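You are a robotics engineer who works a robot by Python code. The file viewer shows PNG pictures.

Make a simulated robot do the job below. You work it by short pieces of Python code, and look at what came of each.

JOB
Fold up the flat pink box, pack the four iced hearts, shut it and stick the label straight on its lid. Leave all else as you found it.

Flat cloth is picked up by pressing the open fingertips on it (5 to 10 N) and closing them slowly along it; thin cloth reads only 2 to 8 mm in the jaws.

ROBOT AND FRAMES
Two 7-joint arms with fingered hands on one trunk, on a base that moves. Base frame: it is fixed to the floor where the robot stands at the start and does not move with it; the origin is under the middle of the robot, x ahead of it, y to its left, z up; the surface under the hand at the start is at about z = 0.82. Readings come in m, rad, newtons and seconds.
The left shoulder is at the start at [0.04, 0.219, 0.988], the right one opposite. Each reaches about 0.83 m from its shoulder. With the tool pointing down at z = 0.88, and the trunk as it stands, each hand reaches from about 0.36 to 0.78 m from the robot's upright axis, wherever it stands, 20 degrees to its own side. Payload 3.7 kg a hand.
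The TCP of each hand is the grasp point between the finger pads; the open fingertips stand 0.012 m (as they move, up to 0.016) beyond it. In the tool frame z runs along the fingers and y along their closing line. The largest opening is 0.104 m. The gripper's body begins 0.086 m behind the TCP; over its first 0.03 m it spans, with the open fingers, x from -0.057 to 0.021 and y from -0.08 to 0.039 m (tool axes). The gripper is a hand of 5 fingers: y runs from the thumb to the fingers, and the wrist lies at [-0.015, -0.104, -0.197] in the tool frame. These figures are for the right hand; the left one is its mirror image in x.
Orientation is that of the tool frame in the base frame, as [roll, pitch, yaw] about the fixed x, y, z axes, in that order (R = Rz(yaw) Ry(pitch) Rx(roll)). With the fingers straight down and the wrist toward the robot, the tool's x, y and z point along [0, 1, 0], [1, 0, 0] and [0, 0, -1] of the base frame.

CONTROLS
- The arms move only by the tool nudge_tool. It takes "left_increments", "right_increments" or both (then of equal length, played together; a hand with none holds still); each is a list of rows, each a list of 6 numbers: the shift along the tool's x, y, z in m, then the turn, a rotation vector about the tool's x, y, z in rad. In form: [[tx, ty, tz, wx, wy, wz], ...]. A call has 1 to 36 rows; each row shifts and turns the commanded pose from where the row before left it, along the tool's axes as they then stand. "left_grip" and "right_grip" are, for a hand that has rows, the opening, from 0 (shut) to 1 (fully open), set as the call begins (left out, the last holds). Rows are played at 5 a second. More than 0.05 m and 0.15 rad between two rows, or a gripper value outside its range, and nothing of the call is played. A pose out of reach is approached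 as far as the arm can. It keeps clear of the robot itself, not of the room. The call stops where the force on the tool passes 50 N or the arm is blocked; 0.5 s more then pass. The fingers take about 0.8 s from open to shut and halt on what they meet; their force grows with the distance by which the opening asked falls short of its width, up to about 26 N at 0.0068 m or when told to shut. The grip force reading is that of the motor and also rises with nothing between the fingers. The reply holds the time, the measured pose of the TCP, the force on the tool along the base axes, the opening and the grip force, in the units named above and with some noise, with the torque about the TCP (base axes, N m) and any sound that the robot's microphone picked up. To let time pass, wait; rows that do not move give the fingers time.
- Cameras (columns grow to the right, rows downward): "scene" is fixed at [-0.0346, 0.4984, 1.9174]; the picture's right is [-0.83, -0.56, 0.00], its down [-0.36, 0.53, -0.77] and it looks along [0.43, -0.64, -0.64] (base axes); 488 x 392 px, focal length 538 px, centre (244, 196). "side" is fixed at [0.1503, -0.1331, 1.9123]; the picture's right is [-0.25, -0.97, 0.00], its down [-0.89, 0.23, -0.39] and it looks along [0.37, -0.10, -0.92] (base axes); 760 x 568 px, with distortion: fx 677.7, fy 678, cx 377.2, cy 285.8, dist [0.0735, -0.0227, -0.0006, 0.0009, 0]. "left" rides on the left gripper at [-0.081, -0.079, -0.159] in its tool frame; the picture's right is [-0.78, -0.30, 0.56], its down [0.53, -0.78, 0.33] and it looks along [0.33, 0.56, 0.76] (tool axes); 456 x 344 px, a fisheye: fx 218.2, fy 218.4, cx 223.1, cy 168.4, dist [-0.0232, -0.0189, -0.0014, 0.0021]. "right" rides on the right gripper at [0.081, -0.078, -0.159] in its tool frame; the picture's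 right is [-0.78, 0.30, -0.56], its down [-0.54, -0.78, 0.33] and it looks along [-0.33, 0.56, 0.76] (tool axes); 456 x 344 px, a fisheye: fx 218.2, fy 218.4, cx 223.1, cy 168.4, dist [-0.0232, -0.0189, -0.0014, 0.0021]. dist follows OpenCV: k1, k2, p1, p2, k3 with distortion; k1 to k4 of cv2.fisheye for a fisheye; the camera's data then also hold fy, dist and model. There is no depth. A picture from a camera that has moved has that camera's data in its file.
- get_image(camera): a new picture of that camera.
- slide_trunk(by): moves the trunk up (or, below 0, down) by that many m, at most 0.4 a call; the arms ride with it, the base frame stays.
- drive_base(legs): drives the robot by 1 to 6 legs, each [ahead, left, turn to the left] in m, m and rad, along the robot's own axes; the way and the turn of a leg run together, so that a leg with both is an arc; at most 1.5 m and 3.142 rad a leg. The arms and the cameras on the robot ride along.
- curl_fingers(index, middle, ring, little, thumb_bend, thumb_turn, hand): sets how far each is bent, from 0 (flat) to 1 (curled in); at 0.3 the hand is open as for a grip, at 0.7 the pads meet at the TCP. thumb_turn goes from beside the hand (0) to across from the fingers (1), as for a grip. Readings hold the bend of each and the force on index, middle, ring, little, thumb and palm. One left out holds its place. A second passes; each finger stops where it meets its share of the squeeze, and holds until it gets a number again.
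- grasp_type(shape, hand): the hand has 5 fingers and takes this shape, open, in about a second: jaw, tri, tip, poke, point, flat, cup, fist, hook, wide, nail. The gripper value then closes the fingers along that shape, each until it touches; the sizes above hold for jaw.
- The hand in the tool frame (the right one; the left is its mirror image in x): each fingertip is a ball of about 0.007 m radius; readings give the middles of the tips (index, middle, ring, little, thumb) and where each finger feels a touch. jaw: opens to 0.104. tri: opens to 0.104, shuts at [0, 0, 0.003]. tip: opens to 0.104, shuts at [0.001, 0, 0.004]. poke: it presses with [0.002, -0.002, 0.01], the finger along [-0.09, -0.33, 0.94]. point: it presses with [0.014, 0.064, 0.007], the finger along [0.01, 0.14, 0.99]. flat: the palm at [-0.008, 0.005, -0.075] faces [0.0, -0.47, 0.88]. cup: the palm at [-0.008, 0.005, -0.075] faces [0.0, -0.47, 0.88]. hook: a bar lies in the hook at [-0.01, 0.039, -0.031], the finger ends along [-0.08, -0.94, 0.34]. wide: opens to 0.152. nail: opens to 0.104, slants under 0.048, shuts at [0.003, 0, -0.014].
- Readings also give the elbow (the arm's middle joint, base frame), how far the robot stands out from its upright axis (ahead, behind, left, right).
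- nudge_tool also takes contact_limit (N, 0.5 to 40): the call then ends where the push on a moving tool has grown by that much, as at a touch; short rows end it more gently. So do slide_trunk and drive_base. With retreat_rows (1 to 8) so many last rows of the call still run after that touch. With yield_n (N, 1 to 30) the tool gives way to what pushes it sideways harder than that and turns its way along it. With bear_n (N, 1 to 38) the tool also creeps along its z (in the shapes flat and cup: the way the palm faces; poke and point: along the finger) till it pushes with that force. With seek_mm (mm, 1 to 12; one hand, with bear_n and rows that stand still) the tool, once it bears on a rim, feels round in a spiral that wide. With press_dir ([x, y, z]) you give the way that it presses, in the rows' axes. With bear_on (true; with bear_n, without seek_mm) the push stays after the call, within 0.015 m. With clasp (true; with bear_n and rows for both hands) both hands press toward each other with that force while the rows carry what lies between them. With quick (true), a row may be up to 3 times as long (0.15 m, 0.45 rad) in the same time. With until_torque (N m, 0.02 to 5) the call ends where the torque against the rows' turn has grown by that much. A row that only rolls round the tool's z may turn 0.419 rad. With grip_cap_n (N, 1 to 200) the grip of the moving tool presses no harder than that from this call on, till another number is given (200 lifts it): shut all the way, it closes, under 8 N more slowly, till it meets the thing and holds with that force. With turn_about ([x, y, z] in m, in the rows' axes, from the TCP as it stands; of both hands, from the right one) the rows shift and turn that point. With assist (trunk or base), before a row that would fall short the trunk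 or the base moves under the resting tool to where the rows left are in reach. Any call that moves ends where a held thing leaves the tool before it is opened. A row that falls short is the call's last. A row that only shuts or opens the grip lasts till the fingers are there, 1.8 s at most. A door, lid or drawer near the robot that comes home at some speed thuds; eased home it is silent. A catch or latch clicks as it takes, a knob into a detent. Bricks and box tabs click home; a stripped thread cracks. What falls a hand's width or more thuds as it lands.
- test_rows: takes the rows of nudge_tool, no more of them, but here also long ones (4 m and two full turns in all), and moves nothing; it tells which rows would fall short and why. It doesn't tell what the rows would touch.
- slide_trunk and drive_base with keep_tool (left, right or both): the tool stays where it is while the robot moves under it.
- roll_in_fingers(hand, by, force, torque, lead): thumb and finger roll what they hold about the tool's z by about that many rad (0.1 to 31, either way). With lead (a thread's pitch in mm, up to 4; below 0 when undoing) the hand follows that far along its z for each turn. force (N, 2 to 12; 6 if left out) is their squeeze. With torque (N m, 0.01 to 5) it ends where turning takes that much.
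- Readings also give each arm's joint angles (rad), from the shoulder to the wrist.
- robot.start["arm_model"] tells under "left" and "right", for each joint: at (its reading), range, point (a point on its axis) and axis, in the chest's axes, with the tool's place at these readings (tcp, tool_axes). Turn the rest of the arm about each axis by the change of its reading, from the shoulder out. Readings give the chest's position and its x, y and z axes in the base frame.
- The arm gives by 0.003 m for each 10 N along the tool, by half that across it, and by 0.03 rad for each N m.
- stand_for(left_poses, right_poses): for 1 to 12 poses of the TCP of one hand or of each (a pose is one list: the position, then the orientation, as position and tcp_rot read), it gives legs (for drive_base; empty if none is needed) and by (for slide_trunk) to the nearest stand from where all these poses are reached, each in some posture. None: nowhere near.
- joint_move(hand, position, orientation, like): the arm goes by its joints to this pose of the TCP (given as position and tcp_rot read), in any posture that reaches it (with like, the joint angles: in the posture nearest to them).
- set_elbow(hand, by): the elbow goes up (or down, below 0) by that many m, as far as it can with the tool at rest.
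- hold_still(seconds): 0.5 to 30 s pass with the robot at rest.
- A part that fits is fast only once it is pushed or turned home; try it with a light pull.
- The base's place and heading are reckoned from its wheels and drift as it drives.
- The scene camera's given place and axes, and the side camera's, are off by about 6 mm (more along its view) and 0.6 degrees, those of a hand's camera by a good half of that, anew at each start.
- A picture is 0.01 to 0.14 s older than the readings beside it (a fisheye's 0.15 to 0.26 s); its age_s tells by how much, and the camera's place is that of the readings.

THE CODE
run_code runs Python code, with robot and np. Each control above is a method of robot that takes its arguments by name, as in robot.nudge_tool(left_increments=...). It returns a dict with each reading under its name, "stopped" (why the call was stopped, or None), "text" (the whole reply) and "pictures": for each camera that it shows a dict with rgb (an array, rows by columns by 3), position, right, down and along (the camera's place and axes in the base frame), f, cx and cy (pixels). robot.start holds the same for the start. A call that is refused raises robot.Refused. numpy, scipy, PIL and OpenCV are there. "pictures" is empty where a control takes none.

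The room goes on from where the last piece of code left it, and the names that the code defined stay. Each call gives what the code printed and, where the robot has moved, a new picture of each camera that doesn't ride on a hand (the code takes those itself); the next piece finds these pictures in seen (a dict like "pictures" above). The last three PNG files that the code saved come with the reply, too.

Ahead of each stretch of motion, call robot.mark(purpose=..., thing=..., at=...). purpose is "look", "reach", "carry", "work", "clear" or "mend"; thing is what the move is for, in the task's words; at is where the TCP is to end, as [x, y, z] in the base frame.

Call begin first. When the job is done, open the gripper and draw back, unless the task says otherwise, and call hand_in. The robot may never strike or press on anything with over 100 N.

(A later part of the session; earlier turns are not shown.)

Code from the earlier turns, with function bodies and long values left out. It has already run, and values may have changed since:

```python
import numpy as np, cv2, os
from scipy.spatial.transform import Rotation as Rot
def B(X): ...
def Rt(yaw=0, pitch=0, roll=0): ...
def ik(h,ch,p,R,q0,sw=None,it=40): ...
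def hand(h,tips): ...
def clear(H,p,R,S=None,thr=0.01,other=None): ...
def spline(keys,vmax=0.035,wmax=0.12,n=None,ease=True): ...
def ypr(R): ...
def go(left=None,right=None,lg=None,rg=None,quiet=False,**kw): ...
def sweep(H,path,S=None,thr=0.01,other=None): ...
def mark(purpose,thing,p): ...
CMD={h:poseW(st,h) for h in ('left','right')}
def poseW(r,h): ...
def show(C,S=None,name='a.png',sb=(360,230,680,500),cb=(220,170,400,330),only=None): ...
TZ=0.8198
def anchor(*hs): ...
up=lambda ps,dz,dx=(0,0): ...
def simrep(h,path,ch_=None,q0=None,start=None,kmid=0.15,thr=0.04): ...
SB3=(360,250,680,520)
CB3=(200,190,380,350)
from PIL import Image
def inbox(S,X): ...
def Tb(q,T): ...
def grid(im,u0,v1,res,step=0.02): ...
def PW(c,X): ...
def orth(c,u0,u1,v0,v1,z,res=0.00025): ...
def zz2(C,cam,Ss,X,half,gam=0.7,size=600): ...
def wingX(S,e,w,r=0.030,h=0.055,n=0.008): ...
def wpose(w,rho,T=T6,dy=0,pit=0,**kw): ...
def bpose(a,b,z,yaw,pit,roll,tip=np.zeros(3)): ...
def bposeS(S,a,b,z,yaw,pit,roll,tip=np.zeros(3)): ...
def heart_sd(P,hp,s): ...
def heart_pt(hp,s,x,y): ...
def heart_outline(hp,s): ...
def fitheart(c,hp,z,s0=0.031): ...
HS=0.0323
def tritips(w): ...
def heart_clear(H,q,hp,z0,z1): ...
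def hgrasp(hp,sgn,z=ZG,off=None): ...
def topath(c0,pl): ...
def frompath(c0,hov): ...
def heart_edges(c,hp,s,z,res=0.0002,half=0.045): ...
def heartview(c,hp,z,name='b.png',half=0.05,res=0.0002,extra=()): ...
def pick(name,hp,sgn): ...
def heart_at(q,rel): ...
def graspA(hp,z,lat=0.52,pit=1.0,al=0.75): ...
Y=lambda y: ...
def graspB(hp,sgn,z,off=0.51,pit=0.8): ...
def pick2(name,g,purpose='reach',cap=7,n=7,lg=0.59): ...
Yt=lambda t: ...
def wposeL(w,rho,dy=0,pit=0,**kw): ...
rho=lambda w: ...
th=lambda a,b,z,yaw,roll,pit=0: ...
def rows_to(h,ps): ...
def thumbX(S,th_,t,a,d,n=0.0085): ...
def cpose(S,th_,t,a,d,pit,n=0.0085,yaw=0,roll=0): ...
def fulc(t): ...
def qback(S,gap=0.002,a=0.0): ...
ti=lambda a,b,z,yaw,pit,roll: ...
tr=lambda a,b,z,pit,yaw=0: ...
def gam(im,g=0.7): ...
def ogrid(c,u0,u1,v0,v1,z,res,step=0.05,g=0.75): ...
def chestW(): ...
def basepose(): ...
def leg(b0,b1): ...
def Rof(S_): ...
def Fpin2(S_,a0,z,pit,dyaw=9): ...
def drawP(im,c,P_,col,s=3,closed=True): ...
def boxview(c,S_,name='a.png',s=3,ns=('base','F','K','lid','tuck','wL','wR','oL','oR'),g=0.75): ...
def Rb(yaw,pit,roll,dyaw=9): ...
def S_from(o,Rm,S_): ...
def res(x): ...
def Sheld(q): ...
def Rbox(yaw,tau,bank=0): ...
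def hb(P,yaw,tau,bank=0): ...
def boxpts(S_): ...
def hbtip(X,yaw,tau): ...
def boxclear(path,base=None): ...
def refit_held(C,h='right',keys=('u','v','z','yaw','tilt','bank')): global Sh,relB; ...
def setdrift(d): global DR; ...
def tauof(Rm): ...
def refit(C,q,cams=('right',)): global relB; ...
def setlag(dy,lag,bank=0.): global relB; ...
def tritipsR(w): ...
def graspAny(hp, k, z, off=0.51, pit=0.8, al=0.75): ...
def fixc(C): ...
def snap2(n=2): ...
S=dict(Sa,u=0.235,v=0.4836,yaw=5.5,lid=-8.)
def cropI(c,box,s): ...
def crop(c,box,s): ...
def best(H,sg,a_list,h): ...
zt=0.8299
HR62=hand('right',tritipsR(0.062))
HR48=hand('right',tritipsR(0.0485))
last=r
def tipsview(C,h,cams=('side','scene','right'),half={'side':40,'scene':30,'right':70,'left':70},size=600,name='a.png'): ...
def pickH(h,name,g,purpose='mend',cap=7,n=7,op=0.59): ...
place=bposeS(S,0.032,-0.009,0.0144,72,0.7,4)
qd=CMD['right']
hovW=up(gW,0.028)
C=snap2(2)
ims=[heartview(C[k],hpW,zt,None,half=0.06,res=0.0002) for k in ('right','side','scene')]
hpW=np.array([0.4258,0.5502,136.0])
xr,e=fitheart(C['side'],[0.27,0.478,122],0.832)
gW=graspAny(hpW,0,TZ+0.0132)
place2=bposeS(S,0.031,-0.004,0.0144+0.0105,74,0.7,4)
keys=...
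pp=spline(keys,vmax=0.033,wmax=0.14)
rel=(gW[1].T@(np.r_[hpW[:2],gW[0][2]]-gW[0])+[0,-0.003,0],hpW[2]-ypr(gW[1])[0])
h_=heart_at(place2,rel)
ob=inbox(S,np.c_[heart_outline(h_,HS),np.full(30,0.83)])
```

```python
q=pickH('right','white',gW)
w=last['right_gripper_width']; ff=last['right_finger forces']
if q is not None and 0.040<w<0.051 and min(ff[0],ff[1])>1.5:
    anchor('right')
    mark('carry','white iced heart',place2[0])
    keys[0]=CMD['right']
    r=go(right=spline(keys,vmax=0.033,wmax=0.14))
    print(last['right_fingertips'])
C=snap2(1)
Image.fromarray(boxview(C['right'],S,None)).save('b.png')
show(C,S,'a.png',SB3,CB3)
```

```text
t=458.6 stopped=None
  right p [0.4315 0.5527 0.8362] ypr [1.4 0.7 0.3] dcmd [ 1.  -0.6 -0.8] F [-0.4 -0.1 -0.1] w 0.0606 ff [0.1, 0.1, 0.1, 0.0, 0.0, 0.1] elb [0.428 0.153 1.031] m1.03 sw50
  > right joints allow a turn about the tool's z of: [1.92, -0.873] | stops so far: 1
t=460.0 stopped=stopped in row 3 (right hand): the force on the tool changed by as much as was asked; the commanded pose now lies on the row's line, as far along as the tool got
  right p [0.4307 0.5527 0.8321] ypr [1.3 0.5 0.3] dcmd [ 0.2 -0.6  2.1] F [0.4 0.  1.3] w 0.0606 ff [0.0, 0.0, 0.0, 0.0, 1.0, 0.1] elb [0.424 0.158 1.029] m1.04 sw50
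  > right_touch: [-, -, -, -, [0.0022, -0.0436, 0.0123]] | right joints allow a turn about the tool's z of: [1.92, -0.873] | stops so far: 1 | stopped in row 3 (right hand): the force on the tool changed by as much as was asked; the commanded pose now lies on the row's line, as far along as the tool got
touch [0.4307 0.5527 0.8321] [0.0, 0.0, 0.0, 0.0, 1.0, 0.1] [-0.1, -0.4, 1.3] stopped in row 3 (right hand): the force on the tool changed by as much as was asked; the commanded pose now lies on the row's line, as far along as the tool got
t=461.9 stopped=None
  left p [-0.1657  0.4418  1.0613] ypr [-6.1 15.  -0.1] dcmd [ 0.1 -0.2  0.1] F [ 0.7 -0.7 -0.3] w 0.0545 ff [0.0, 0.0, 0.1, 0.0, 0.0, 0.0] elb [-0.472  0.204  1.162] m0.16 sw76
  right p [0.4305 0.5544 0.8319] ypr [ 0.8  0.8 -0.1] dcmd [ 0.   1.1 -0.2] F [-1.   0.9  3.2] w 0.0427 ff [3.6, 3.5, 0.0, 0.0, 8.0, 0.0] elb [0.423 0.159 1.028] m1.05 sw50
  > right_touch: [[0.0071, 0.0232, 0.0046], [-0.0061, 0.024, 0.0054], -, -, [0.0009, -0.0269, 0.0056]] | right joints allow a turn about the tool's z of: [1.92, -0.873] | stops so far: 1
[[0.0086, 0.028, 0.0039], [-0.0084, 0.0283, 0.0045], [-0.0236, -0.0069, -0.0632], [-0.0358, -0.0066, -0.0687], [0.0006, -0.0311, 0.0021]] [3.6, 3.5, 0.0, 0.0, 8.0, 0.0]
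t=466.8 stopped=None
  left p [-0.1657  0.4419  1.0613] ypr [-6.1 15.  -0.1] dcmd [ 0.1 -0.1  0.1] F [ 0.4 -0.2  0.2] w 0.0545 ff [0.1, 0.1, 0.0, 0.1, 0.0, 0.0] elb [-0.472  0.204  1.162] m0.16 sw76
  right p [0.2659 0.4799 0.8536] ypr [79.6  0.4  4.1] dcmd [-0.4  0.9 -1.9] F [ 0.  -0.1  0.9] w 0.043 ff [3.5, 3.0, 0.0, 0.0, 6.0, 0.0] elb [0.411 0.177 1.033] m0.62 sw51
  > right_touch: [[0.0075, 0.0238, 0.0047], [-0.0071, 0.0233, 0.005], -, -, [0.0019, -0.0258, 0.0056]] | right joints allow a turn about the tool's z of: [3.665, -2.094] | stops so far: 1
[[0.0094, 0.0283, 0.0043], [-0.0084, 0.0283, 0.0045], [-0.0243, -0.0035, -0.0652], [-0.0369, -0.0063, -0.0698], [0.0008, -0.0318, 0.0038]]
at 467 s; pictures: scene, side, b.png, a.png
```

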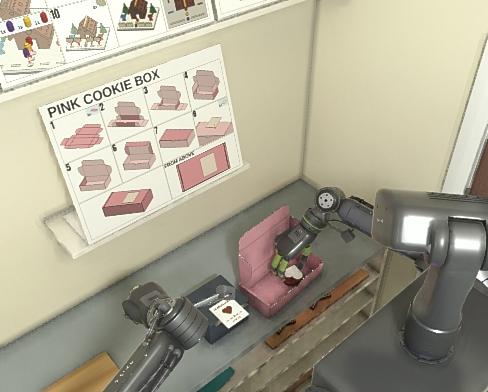

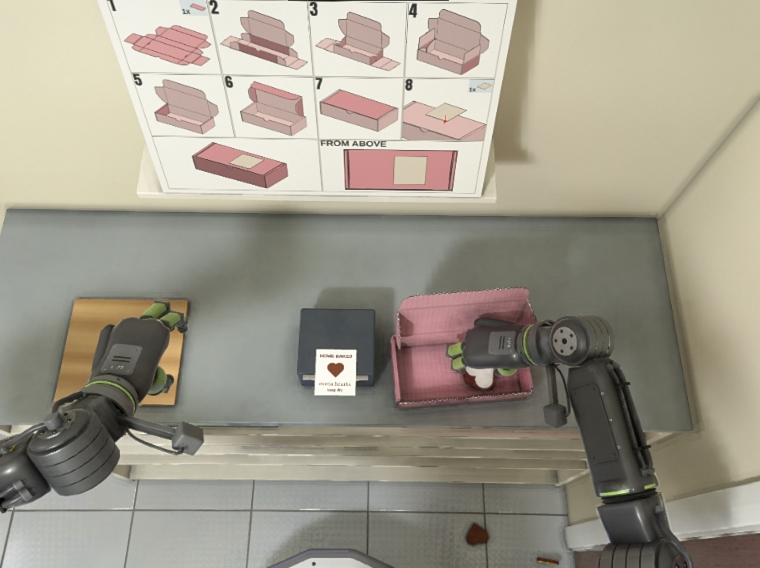

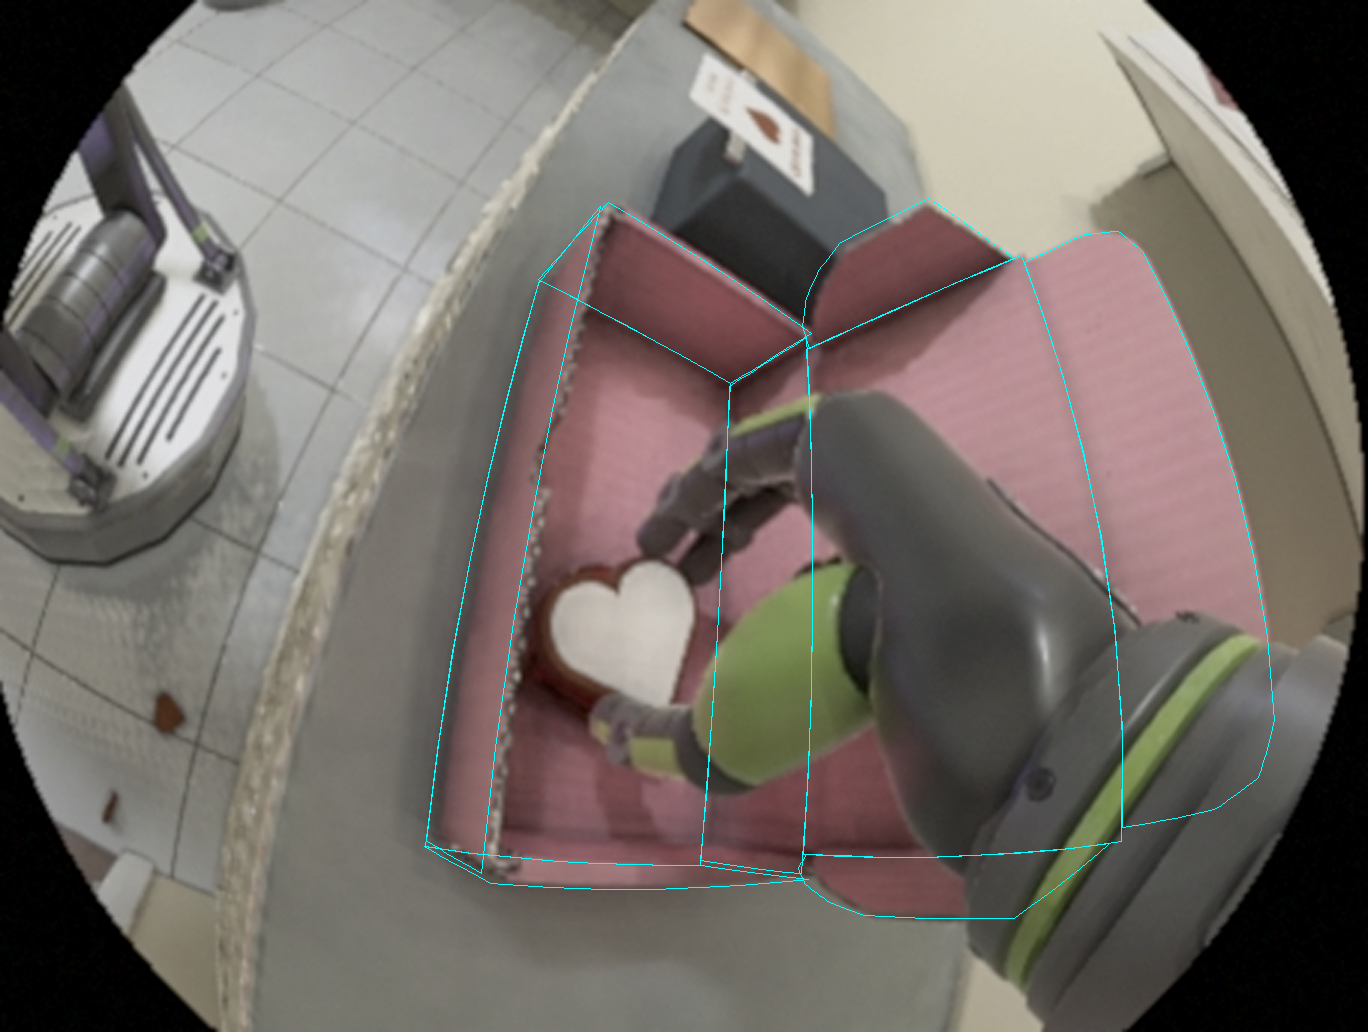

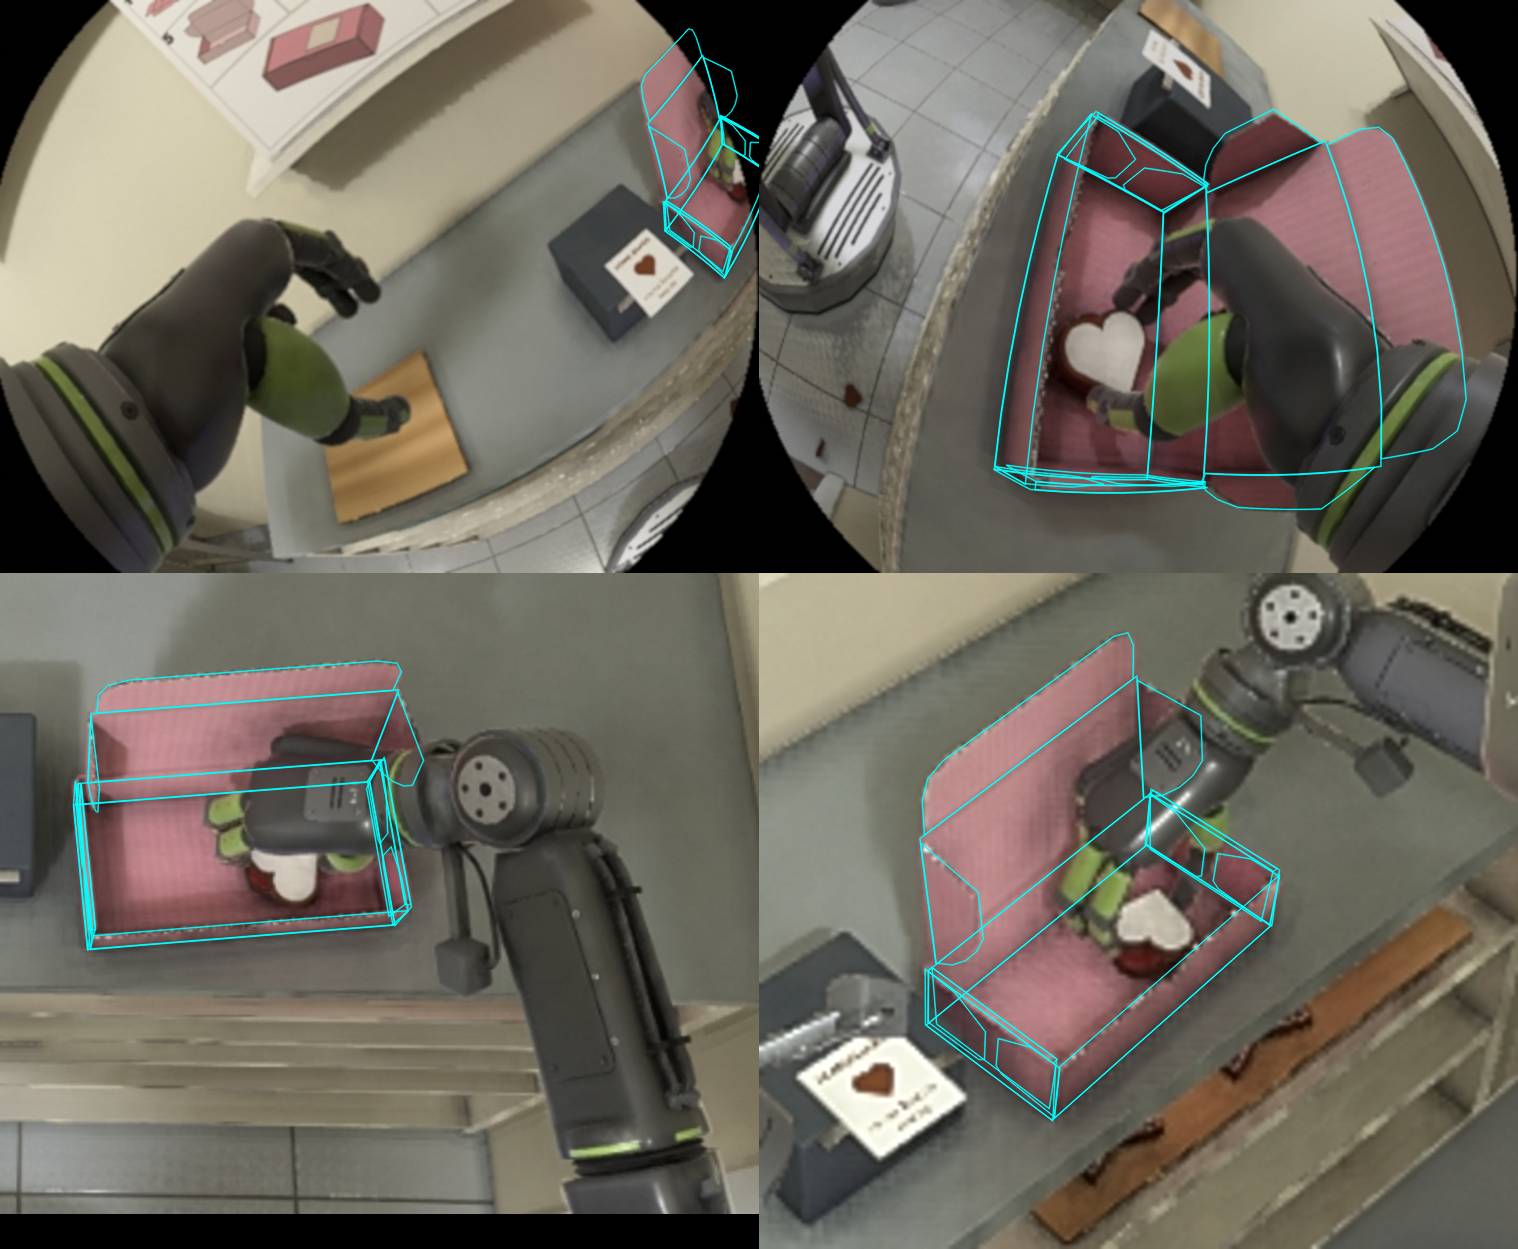

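```python
place2=bposeS(S,0.034,-0.004,0.0144+0.0105,74,0.7,4)
r=go(right=spline([CMD['right'],up(place2,-0.003)],n=3,ease=False),contact_limit=1.5)
anchor('right'); qd=CMD['right']
if poseW(last,'right')[0][2]<0.848:
    mark('clear','white iced heart',up(qd,0.06)[0])
    r=go(right=[qd,qd],rg=0.55,quiet=True)
C=snap2(2)
Image.fromarray(boxview(C['right'],S,None)).save('b.png')
def floorview(C,name='a.png'):
    ims=[ogrid(C[k],0.28,0.64,0.12,0.40,0.005,0.0005) for k in ('side','right')]
    Image.fromarray(np.hstack(ims)).save(name)
floorview(C)
```

```text
t=468.1 stopped=stopped in row 3 (right hand): the force on the tool changed by as much as was asked; the commanded pose now lies on the row's line, as far along as the tool got
  left p [-0.1657  0.4422  1.0611] ypr [-6.1 15.  -0.1] dcmd [ 0.1  0.2 -0.1] F [-0.2  0.  -0.1] w 0.0545 ff [0.0, 0.0, 0.1, 0.1, 0.1, 0.0] elb [-0.472  0.204  1.162] m0.16 sw76
  right p [0.2687 0.4805 0.8451] ypr [79.6  0.5  4.1] dcmd [-0.5  1.2  2.6] F [ 0.6  0.1 -0.4] w 0.0432 ff [3.4, 3.0, 0.1, 0.0, 6.2, 0.0] elb [0.413 0.174 1.033] m0.63 sw51
  > right_touch: [[0.0064, 0.0241, 0.0057], [-0.0066, 0.0229, 0.0057], -, -, [0.0014, -0.0268, 0.0045]] | right joints allow a turn about the tool's z of: [4.887, -2.094] | stops so far: 1 | stopped in row 3 (right hand): the force on the tool changed by as much as was asked; the commanded pose now lies on the row's line, as far along as the tool got
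t=469.6 stopped=None
  right p [0.2687 0.4803 0.8451] ypr [79.6  0.5  4.1] dcmd [ 0.  -0.2  0. ] F [ 0.5  0.  -0.3] w 0.0569 ff [0.1, 0.0, 0.1, 0.0, 0.0, 0.0] elb [0.413 0.174 1.033] m0.63 sw51
  > right joints allow a turn about the tool's z of: [4.887, -2.094] | stops so far: 1
at 470 s; pictures: scene, side, b.png, a.png
```

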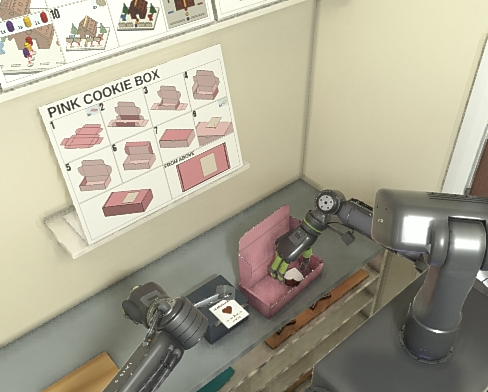

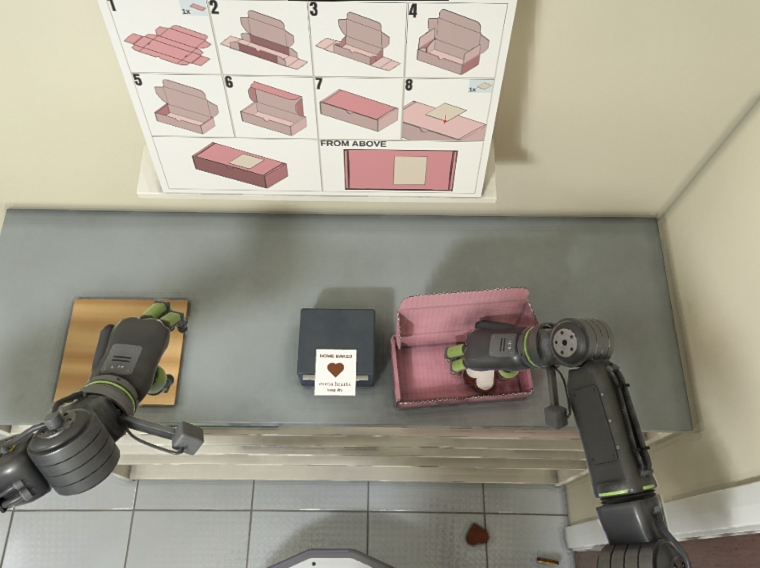

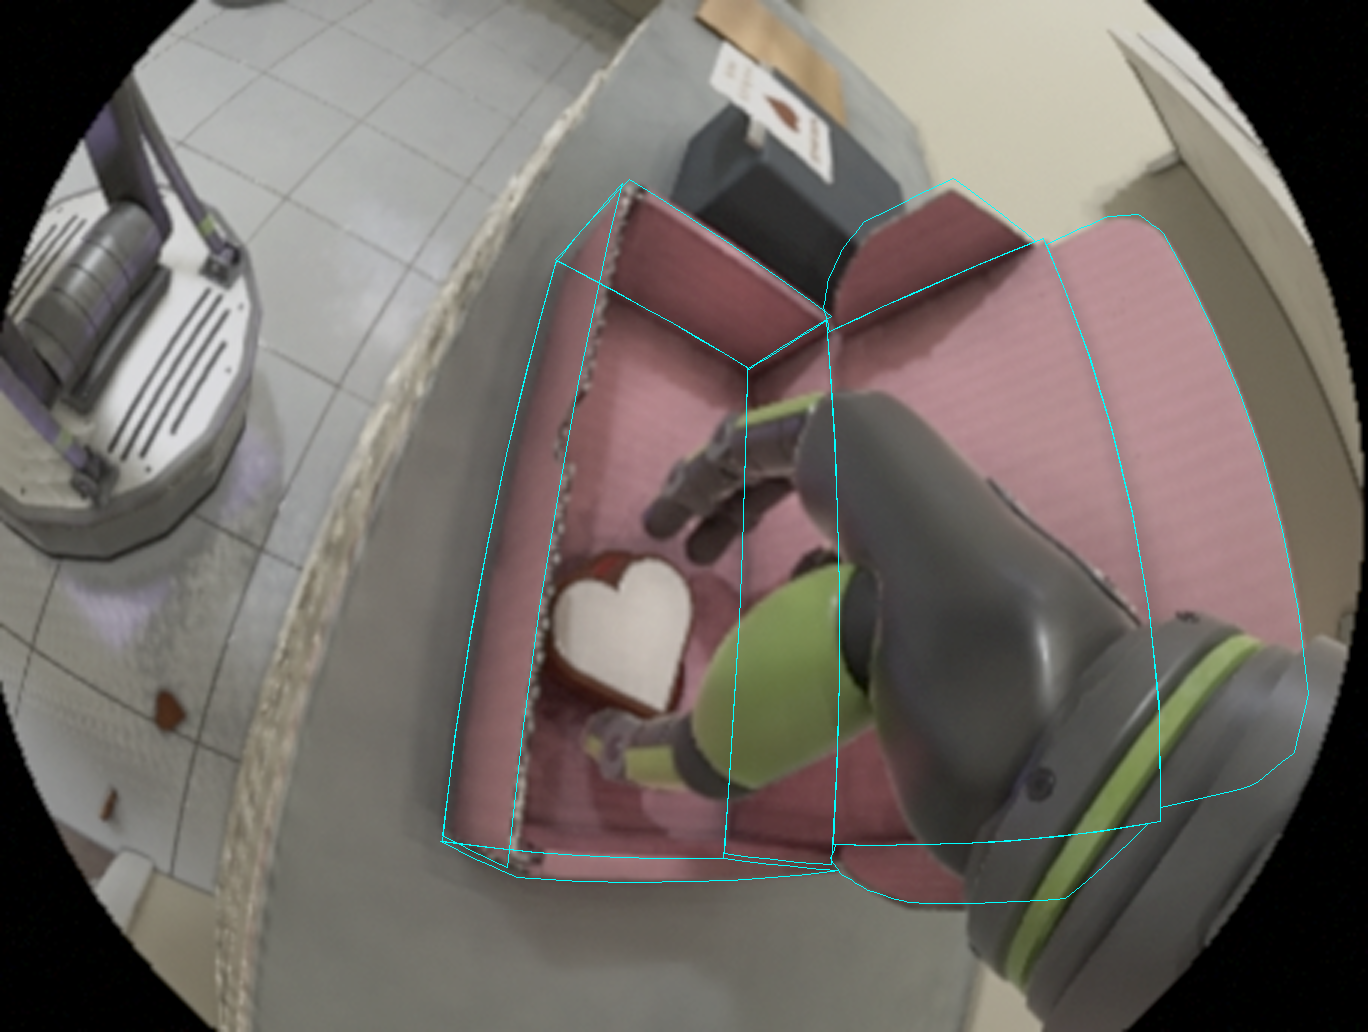

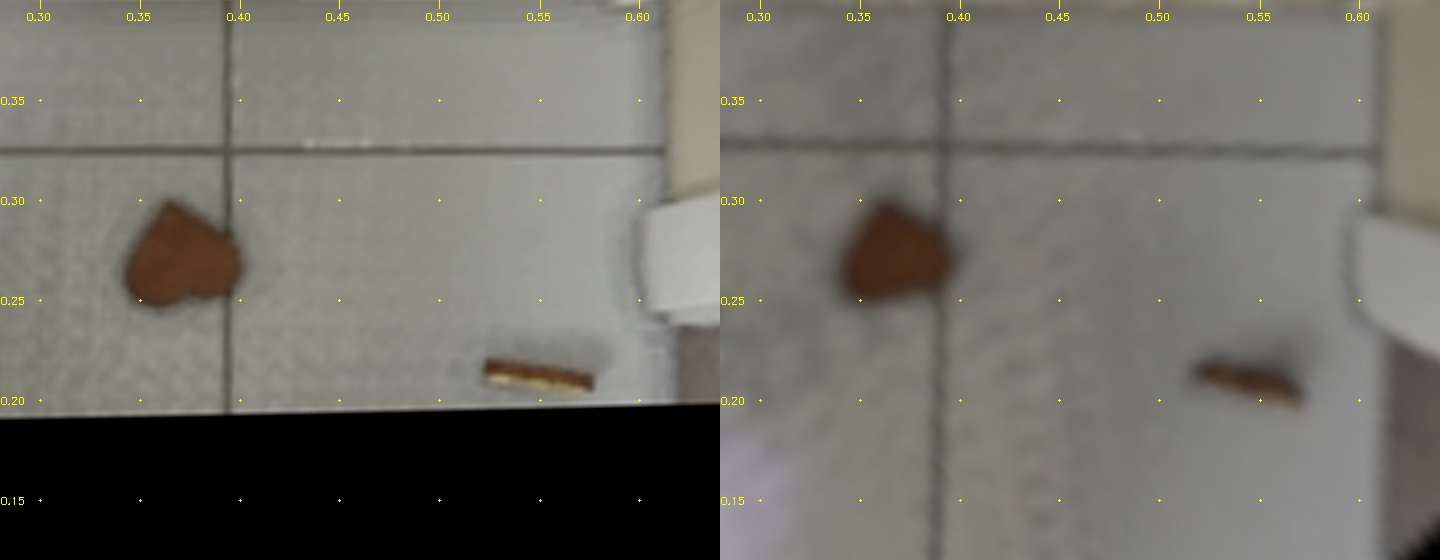

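```python
print(Rt(0,20,0).round(2),'\n',Rt(0,0,20).round(2))
print(basepose(),chestW()[0])
hpP=np.array([0.370,0.272,-80.])
def rpy(p,R):
    Q=np.array([B(np.eye(3)[i])-B(np.zeros(3)) for i in range(3)]).T
    return [*map(float,B(p)),*map(float,Rot.from_matrix(Q@R).as_euler('xyz'))]
print(rpy(*poseW(last,'right')),last['right_position'],last['right_tcp_rot'])
for k in (2,3):
    gP=graspAny(hpP,k,0.0125)
    r=robot.stand_for(right_poses=[rpy(*gP)]); print(k,ypr(gP[1]).round(0),r['text'][:300])
for rl in (-35,-20,20,35):
    gY=(np.array([0.545,0.21,0.04]),Rt(-8,0,rl))
    r=robot.stand_for(right_poses=[rpy(*gY)]); print(rl,gY[1][:,2].round(2),r['text'][:300])
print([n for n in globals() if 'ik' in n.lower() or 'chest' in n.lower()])
```

```text
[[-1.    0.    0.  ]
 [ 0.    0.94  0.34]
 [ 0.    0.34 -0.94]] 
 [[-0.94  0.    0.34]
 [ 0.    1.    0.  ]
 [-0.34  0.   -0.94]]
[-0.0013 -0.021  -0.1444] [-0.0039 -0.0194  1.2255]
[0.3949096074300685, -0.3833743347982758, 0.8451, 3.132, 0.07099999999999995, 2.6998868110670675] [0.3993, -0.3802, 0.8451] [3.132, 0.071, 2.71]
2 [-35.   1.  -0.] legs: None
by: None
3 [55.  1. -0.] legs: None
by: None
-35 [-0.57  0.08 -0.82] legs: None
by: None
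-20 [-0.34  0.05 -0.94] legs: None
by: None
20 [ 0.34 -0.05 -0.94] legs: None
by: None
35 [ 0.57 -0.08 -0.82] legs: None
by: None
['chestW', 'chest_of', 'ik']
at 470 s; pictures: scene, side
```

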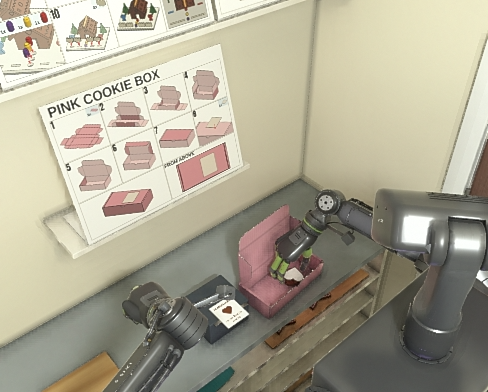

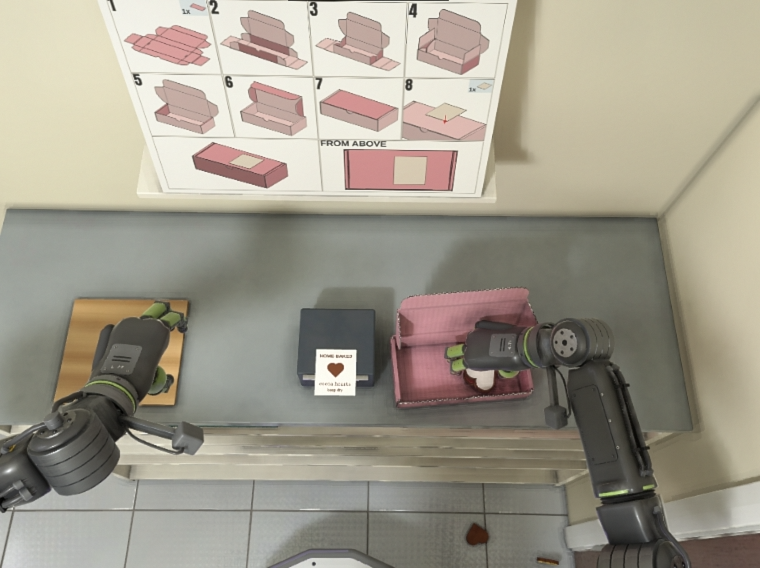

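```python
for z in (0.2,0.12,0.08,0.05,0.03,0.02):
    for yw,pt in ((-35,1),(-35,-15)):
        r=robot.stand_for(right_poses=[rpy(np.array([0.37,0.272,z]),Rt(yw,pt,0))]); print(z,yw,pt,r['text'].replace('\n',' ')[:200])
print(robot.start['arm_model']['right'])
```

```text
0.2 -35 1 legs: [] by: -0.4
0.2 -35 -15 legs: [] by: -0.4
0.12 -35 1 legs: [[0.075, -0.075, 0.0]] by: -0.4
0.12 -35 -15 legs: [[0.075, -0.075, 0.0]] by: -0.4
0.08 -35 1 legs: [[0.075, 0.0, 0.0]] by: -0.4
0.08 -35 -15 legs: [[0.075, -0.075, 0.0]] by: -0.4
0.05 -35 1 legs: None by: None
0.05 -35 -15 legs: [[0.075, -0.075, 0.0]] by: -0.4
0.03 -35 1 legs: None by: None
0.03 -35 -15 legs: None by: None
0.02 -35 1 legs: None by: None
0.02 -35 -15 legs: None by: None
(h, ch, p, R, q0, sw=None, it=40)
{'at': [0.24435, 1.37043, 0.58521, 1.85214, 1.43798, -1.78931, 0.17], 'range': [[-1.15192, 2.96706], [-0.40143, 2.56563], [-2.56563, 2.56563], [0.03491, 2.51327], [-2.86234, 2.86234], [-2.00713, 2.00713], [-3.00197, 3.00197]], 'point': [[0.0391, -0.1478, 0.001], [0.0391, -0.2164, 0.0012], [0.0437, -0.3097, -0.0169], [0.0679, -0.5295, -0.0446], [0.1323, -0.5332, 0.0263], [0.2592, -0.4996, 0.176], [0.2923, -0.4998, 0.1321]], 'axis': [[0.0, -1.0, 0.0028], [-0.9701, -0.0007, -0.2428], [0.0483, -0.9805, -0.1903], [-0.7342, -0.1641, 0.6588], [0.6372, 0.1685, 0.752], [0.1351, -0.9851, 0.1063], [0.6025, -0.0035, -0.7981]], 'slides': [False, False, False, False, False, False, False], 'tcp': [0.3638, -0.4855, -0.0212], 'tool_axes': [[-0.0001, 1.0, -0.0045], [1.0, 0.0001, 0.0009], [0.0009, -0.0045, -1.0]]}
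at 470 s; pictures: scene, side
```

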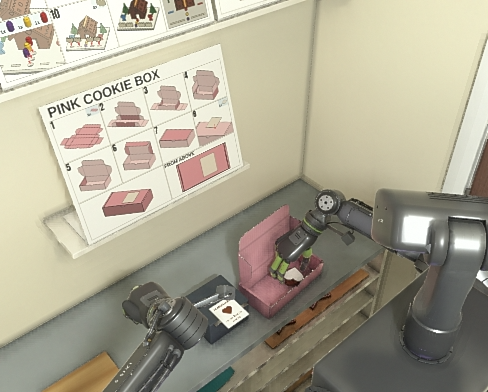

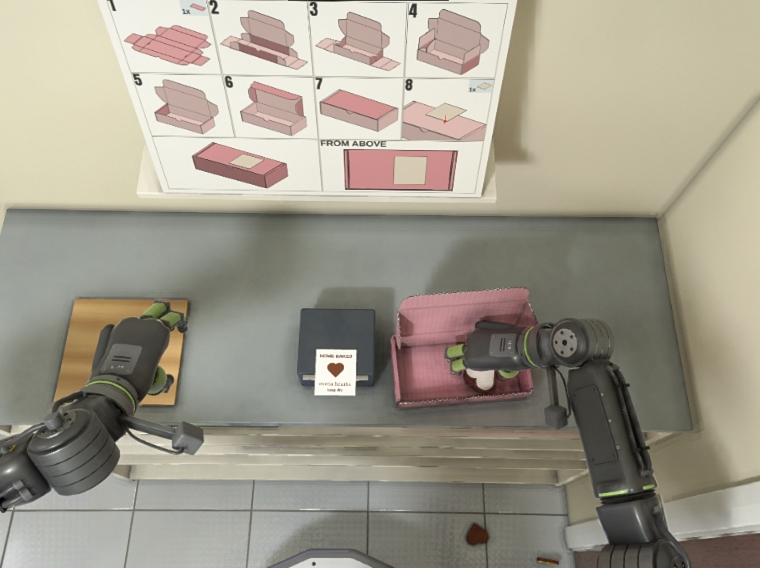

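```python
rgR=np.array(robot.start['arm_model']['right']['range']); rgL=np.array(robot.start['arm_model']['left']['range'])
def chest_at(b,z):
    y=np.radians(b[2]); f=np.array([-np.sin(y),np.cos(y),0]); l=np.array([-np.cos(y),-np.sin(y),0])
    return (np.array([b[0],b[1],z]),np.array([f,l,[0,0,1.]]).T)
print(chestW()[1].round(3))
def solve(h,b,z,pose,q0,sws=(None,)):
    rg=rgR if h=='right' else rgL; out=[]
    for sw in sws:
        q,e,ps=ik(h,chest_at(b,z),pose[0],pose[1],q0,sw,it=80)
        out.append((e,np.minimum(q-rg[:,0],rg[:,1]-q).min(),q,ps))
    return out
gP=graspAny(hpP,2,0.0125); gY=(np.array([0.545,0.208,0.038]),Rt(-8,0,25))
q0=[0.0,0.3,0,0.8,1.2,-0.3,0]
for b in [(0,-0.02,0),(0.03,0,0),(0.05,0,0),(0.05,0,10),(0.08,-0.02,0),(0.10,-0.04,0),(0.10,-0.05,10),(0.12,-0.07,10),(0.15,-0.115,22),(0.12,-0.08,20),(0.05,0.02,0)]:
    s=''
    for nm,g_ in (('P',gP),('Y',gY)):
        e,m,q,ps=solve('right',b,0.766,g_,q0)[0]
        wr=g_[0]+g_[1]@[-0.015,-0.104,-0.197]; cam=g_[0]+g_[1]@[0.081,-0.078,-0.159]
        s+=' | %s e%.3f q4 %.2f wr %.3f cam %.3f elb %s'%(nm,e,q[3],np.hypot(*(wr[:2]-b[:2])),np.hypot(*(cam[:2]-b[:2])),ps[3].round(2))
    print(b,s)
print(q.round(2))
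```

```text
[[ 0.01  -1.     0.   ]
 [ 1.     0.01   0.002]
 [-0.002  0.     1.   ]]
(0, -0.02, 0)  | P e0.000 q4 0.68 wr 0.372 cam 0.372 elb [0.22 0.04 0.45] | Y e0.000 q4 0.44 wr 0.481 cam 0.430 elb [0.34 0.02 0.47]
(0.03, 0, 0)  | P e0.000 q4 0.78 wr 0.335 cam 0.337 elb [0.22 0.04 0.45] | Y e0.000 q4 0.66 wr 0.447 cam 0.395 elb [0.34 0.   0.47]
(0.05, 0, 0)  | P e0.000 q4 0.80 wr 0.319 cam 0.324 elb [0.22 0.04 0.45] | Y e0.000 q4 0.74 wr 0.427 cam 0.376 elb [ 0.34 -0.01  0.46]
(0.05, 0, 10)  | P e0.000 q4 0.86 wr 0.319 cam 0.324 elb [0.22 0.04 0.45] | Y e0.000 q4 0.75 wr 0.427 cam 0.376 elb [0.34 0.01 0.47]
(0.08, -0.02, 0)  | P e0.000 q4 0.77 wr 0.306 cam 0.323 elb [0.23 0.05 0.46] | Y e0.000 q4 0.81 wr 0.405 cam 0.358 elb [ 0.34 -0.02  0.46]
(0.1, -0.04, 0)  | P e0.000 q4 0.71 wr 0.305 cam 0.330 elb [0.24 0.05 0.46] | Y e0.000 q4 0.83 wr 0.393 cam 0.351 elb [ 0.34 -0.03  0.45]
(0.1, -0.05, 10)  | P e0.000 q4 0.79 wr 0.312 cam 0.339 elb [0.23 0.05 0.46] | Y e0.000 q4 0.85 wr 0.397 cam 0.357 elb [ 0.34 -0.02  0.45]
(0.12, -0.07, 10)  | P e0.000 q4 0.73 wr 0.314 cam 0.349 elb [0.24 0.06 0.47] | Y e0.000 q4 0.86 wr 0.388 cam 0.352 elb [ 0.34 -0.03  0.45]
(0.15, -0.115, 22)  | P e0.000 q4 0.71 wr 0.335 cam 0.382 elb [0.24 0.07 0.47] | Y e0.000 q4 0.88 wr 0.387 cam 0.361 elb [ 0.34 -0.03  0.45]
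(0.12, -0.08, 20)  | P e0.000 q4 0.80 wr 0.322 cam 0.358 elb [0.23 0.05 0.46] | Y e0.000 q4 0.86 wr 0.393 cam 0.359 elb [ 0.34 -0.02  0.45]
(0.05, 0.02, 0)  | P e0.000 q4 0.84 wr 0.308 cam 0.308 elb [0.22 0.04 0.45] | Y e0.000 q4 0.77 wr 0.422 cam 0.369 elb [ 0.34 -0.    0.46]
[-0.26  0.21  0.41  0.77 -0.14  0.11 -0.11]
at 470 s; pictures: none, as the robot has not moved
```

```python
dz=chestW()[0][2]-0.766
anchor('right')
def tst(poses,h='right'):
    rows=[]; prev=CMD[h]
    for p,R in poses:
        rows.append([*map(float,prev[1].T@(p-prev[0])),*map(float,Rot.from_matrix(prev[1].T@R).as_rotvec())]); prev=(p,R)
    return robot.test_rows(**{h+'_increments':rows})['text']
for nm,g_ in (('P',gP),('Y',gY)):
  for sh in ((0,0),(0.03,0.02),(0.06,0.02)):
    gg=(g_[0]+[-sh[0],-sh[1],dz],g_[1])
    t=tst([up(CMD['right'],0.07),(np.array([0.33,0.30,0.93]),Rt(20,0,0)),up(gg,0.2),up(gg,0.06),up(gg,0.03),up(gg,0.01),gg,up(gg,-0.01),up(gg,-0.02)])
    print(nm,sh,t[:600].replace('\n',' | '))
```

```text
P (0, 0) every row is in reach | right fingertips at the last pose, as now bent (base frame): [[0.203, -0.441, 0.448], [0.19, -0.454, 0.448], [0.149, -0.43, 0.507], [0.14, -0.437, 0.513], [0.149, -0.392, 0.448]]
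P (0.03, 0.02) every row is in reach | right fingertips at the last pose, as now bent (base frame): [[0.191, -0.407, 0.448], [0.178, -0.42, 0.448], [0.137, -0.396, 0.507], [0.128, -0.403, 0.513], [0.138, -0.358, 0.447]]
P (0.06, 0.02) every row is in reach | right fingertips at the last pose, as now bent (base frame): [[0.199, -0.378, 0.448], [0.186, -0.391, 0.448], [0.144, -0.367, 0.507], [0.136, -0.374, 0.513], [0.145, -0.329, 0.447]]
Y (0, 0) right hand would fall short: row 9 (row 9: the arm is stretched; short by 0.011 m and 0.0 rad; the last pose is in reach with the trunk moved by -0.1 m; with assist the robot looks for a place from which the rows are in reach) | right fingertips at the last pose, as now bent (base frame): [[0.101, -0.587, 0.469], [0.095, -0.602, 0.477], [0.059, -0.575, 0.538], [0.056, -0.582, 0.548], [0.031, -0.566, 0.474]]
Y (0.03, 0.02) every row is in reach | right fingertips at the last pose, as now bent (base frame): [[0.089, -0.552, 0.469], [0.083, -0.568, 0.477], [0.047, -0.541, 0.538], [0.044, -0.548, 0.548], [0.019, -0.532, 0.474]]
Y (0.06, 0.02) every row is in reach | right fingertips at the last pose, as now bent (base frame): [[0.096, -0.523, 0.469], [0.091, -0.539, 0.477], [0.054, -0.512, 0.538], [0.051, -0.519, 0.548], [0.027, -0.503, 0.474]]
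at 470 s; pictures: scene, side
```

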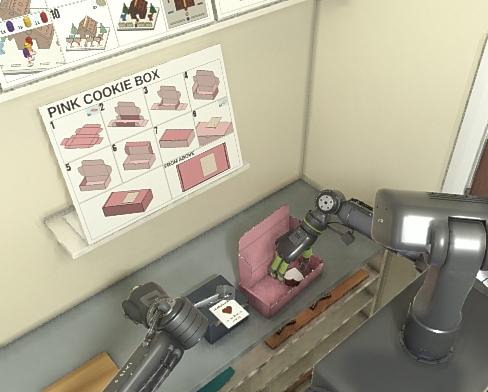

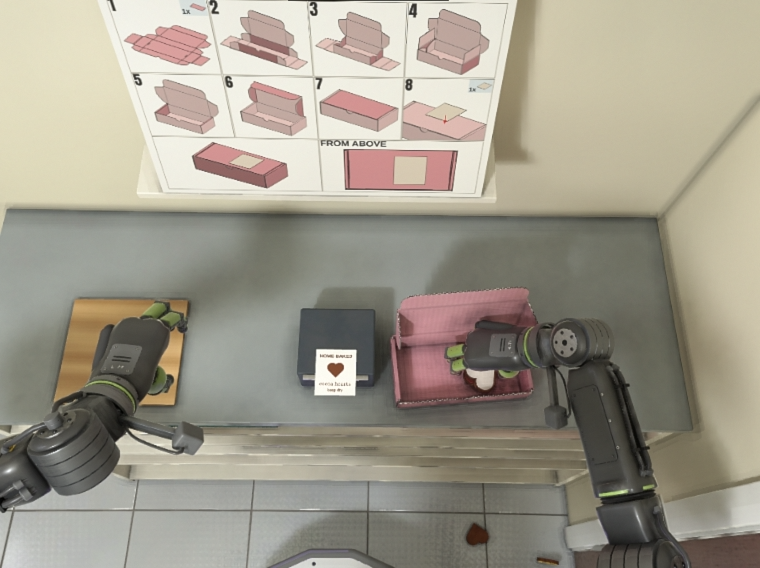

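```python
gP=graspAny(hpP,2,0.0125)
def toTool(g_,P2,z): return (np.c_[np.atleast_2d(P2),np.full(len(np.atleast_2d(P2)),z)]-g_[0])@g_[1]
for nm,xy in dict(tip=(0,0),lobe1=(1.5,0.5),lobe2=(0.5,1.5),flat_y0=(0.5,0),flat_x0=(0,0.5),cen=(0.657,0.657)).items():
    print(nm,toTool(gP,heart_pt(hpP,HS,*xy),0.005).round(4))
HL62=hand('left',tritips(0.062)); HL48=hand('left',tritips(0.046)); HR46=hand('right',tritipsR(0.046))
def hh(HA,qa,HB,qb):
    A=qa[0]+HA[0]@qa[1].T; Bq=qb[0]+HB[0]@qb[1].T
    D=np.linalg.norm(A[:,None]-Bq[None],axis=2)-np.array(HA[1])[:,None]-np.array(HB[1])[None]; i,j=np.unravel_index(D.argmin(),D.shape); return round(D[i,j]*1000,1),str(HA[2][i]),str(HB[2][j])
cL=toTool(gP,heart_pt(hpP,HS,0.51,0.75),0.005)[0]
print('left TCP in right tool',cL)
for sg in (1,-1):
    Rrel=np.array([[0,sg,0],[sg,0,0],[0,0,-1.]]).T   # columns x_L,y_L,z_L in right tool
    prel=np.array([cL[0],cL[1],0.0072+0.0055])
    print(sg,np.linalg.det(Rrel),hh(HR46,(np.zeros(3),np.eye(3)),HL48,(prel,Rrel)),hh(HR46,(np.zeros(3),np.eye(3)),HL62,(prel,Rrel)))
```

```text
tip [[0.0165 0.0241 0.0078]]
lobe1 [[ 0.0003 -0.0243  0.0072]]
lobe2 [[-0.032   0.008   0.0076]]
flat_y0 [[0.0165 0.008  0.0076]]
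flat_x0 [[0.0003 0.0241 0.0078]]
cen [[-0.0047  0.0029  0.0075]]
left TCP in right tool [-0.0078  0.0076  0.0076]
1 1.0 (np.float64(6.2), 'index', 'middle') (np.float64(12.5), 'index', 'middle')
-1 1.0 (np.float64(13.2), 'index', 'thumb') (np.float64(18.2), 'index', 'thumb')
at 470 s; pictures: none, as the robot has not moved
```

```python
Rrel=np.array([[0,1,0],[1,0,0],[0,0,-1.]]).T; prel=np.array([cL[0],cL[1],0.0127])
def Lfrom(qR): return (qR[0]+qR[1]@prel,qR[1]@Rrel)
def Rfrom(qL):
    R=qL[1]@Rrel.T; return (qL[0]-R@prel,R)
b0=basepose(); zc=chestW()[0][2]
qR0=np.array(last['right_joint angles']); qL0=np.array(last['left_joint angles'])
import itertools
res=[]
for (u,v,z),yw,pt,rl in itertools.product([(0.05,0.45,1.02),(0.12,0.43,1.0),(-0.1,0.45,0.98),(-0.1,0.48,1.0)],(-90,-75,-60),(50,70,90),(-45,-20,0,20,45)):
    RL=Rt(yw,pt,0)@Rot.from_euler('z',rl,degrees=True).as_matrix()
    qL=(np.array([u,v,z]),RL); qR=Rfrom(qL)
    cl=min([9]+list(clear(HL62,*qL,S,thr=0.05).values())+list(clear(HR46,*qR,S,thr=0.05).values()))
    if cl<0.02: continue
    a=max(solve('left',b0,zc,qL,qL0,(30,50,70)),key=lambda x:x[1]-100*x[0]); b_=max(solve('right',b0,zc,qR,qR0,(30,50,70)),key=lambda x:x[1]-100*x[0])
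    if a[0]>0.002 or b_[0]>0.002: continue
    res.append((min(a[1],b_[1]),(u,v,z),yw,pt,rl,round(cl,3),a[2].round(1),b_[2].round(1),a[3][3].round(2),b_[3][3].round(2)))
res.sort(key=lambda x:-x[0])
for x in res[:25]: print(round(x[0],2),*x[1:])
```

```text
0.9 (-0.1, 0.48, 1.0) -75 90 -45 0.041 [ 0.4  0.7 -0.9  1.5  0.6  0.7  1.2] [ 1.   0.5 -1.3  1.5  1.8 -0.6  1.5] [-0.43  0.13  1.01] [0.35 0.27 1.08]
0.89 (-0.1, 0.45, 0.98) -75 90 -45 0.036 [ 0.3  0.8 -0.9  1.6  0.5  0.8  1.1] [ 1.   0.5 -1.3  1.6  1.7 -0.5  1.5] [-0.43  0.11  1.  ] [0.36 0.25 1.07]
0.8 (-0.1, 0.48, 1.0) -90 70 -45 0.03 [ 0.3  0.4 -0.2  1.5  2.1 -1.  -0.7] [ 0.6  0.4 -0.9  1.6  1.7 -0.3  1.5] [-0.35  0.13  0.95] [0.33 0.19 0.99]
0.76 (-0.1, 0.48, 1.0) -90 90 -45 0.026 [ 0.6  0.7 -1.   1.3  0.2  0.9  1.6] [ 0.7  0.4 -0.9  1.8  1.  -0.7  2.1] [-0.41  0.17  1.02] [0.34 0.22 1.01]
0.71 (0.05, 0.45, 1.02) -90 70 -20 0.023 [ 0.8  0.6 -1.2  1.5  0.1  0.6  1.3] [ 0.1  0.4 -0.2  1.8  1.9 -0.7  0.7] [-0.38  0.23  1.04] [0.33 0.06 0.94]
0.71 (0.05, 0.45, 1.02) -75 90 -45 0.028 [ 0.2  0.3 -0.7  1.7  0.1  0.4  1.2] [ 0.8  0.9 -0.9  1.7  2.  -0.8  1.2] [-0.31  0.11  0.93] [0.45 0.18 1.08]
0.71 (0.05, 0.45, 1.02) -90 70 -45 0.024 [ 0.8  0.6 -1.2  1.7  0.4  0.3  1.3] [ 0.3  0.7 -0.5  1.8  1.9 -0.7  1.3] [-0.4   0.21  1.04] [0.41 0.11 0.99]
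0.61 (0.05, 0.45, 1.02) -90 90 0 0.025 [ 0.8  0.3 -1.3  1.   0.3  1.3  0.8] [ 0.2  0.7 -0.5  1.9  1.9 -0.4  0.4] [-0.31  0.25  1.02] [0.41 0.09 0.98]
0.59 (-0.1, 0.48, 1.0) -90 70 -20 0.027 [ 0.5  0.4 -0.2  1.3  2.3 -1.3 -1.2] [ 0.3  0.3 -0.7  1.6  1.9 -0.3  0.6] [-0.34  0.17  0.97] [0.28 0.14 0.94]
0.58 (0.12, 0.43, 1.0) -90 70 0 0.026 [ 0.9  0.4 -1.4  1.3  0.1  0.8  0.9] [-0.   0.4 -0.   1.7  2.3 -0.8  0. ] [-0.32  0.26  1.04] [0.33 0.02 0.93]
0.58 (0.12, 0.43, 1.0) -90 90 -45 0.022 [ 0.6  0.3 -1.1  1.4  0.4  0.6  1.1] [ 0.2  0.5  0.   1.9  1.4 -1.3  1.4] [-0.3   0.19  0.97] [0.36 0.08 0.95]
0.56 (0.05, 0.45, 1.02) -90 90 -45 0.038 [ 0.7  0.5 -1.3  1.5  0.7  0.7  1.1] [ 0.3  0.4 -0.2  2.   1.2 -1.2  1.6] [-0.37  0.21  1.02] [0.35 0.12 0.96]
0.55 (0.05, 0.45, 1.02) -90 90 -20 0.032 [ 0.8  0.4 -1.3  1.2  0.4  1.   1. ] [ 0.2  0.4 -0.2  2.   1.3 -0.9  1.1] [-0.34  0.23  1.02] [0.35 0.08 0.94]
0.51 (0.05, 0.45, 1.02) -90 90 20 0.025 [ 0.9  0.3 -1.3  0.9  0.1  1.5  0.7] [ 0.1  0.4 -0.2  1.8  2.1 -0.7 -0.2] [-0.29  0.27  1.04] [0.33 0.07 0.94]
0.32 (0.05, 0.45, 1.02) -90 90 45 0.025 [ 1.   0.2 -1.3  0.7 -0.1  1.7  0.4] [ 0.2  0.4 -0.3  1.6  2.5 -0.9 -1. ] [-0.27  0.29  1.06] [0.32 0.09 0.94]
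0.25 (0.12, 0.43, 1.0) -90 70 20 0.035 [ 1.   0.3 -1.3  1.1 -0.1  1.1  0.8] [ 0.   0.3 -0.1  1.5  2.6 -0.9 -0.6] [-0.29  0.28  1.05] [0.32 0.04 0.93]
0.03 (0.12, 0.43, 1.0) -60 90 0 0.024 [ 0.8  0.3 -1.5  1.4 -2.2 -1.   3. ] [ 0.4  0.4 -0.1  1.3  2.  -1.4  0.1] [-0.31  0.23  1.  ] [0.35 0.15 0.97]
at 470 s; pictures: none, as the robot has not moved
```

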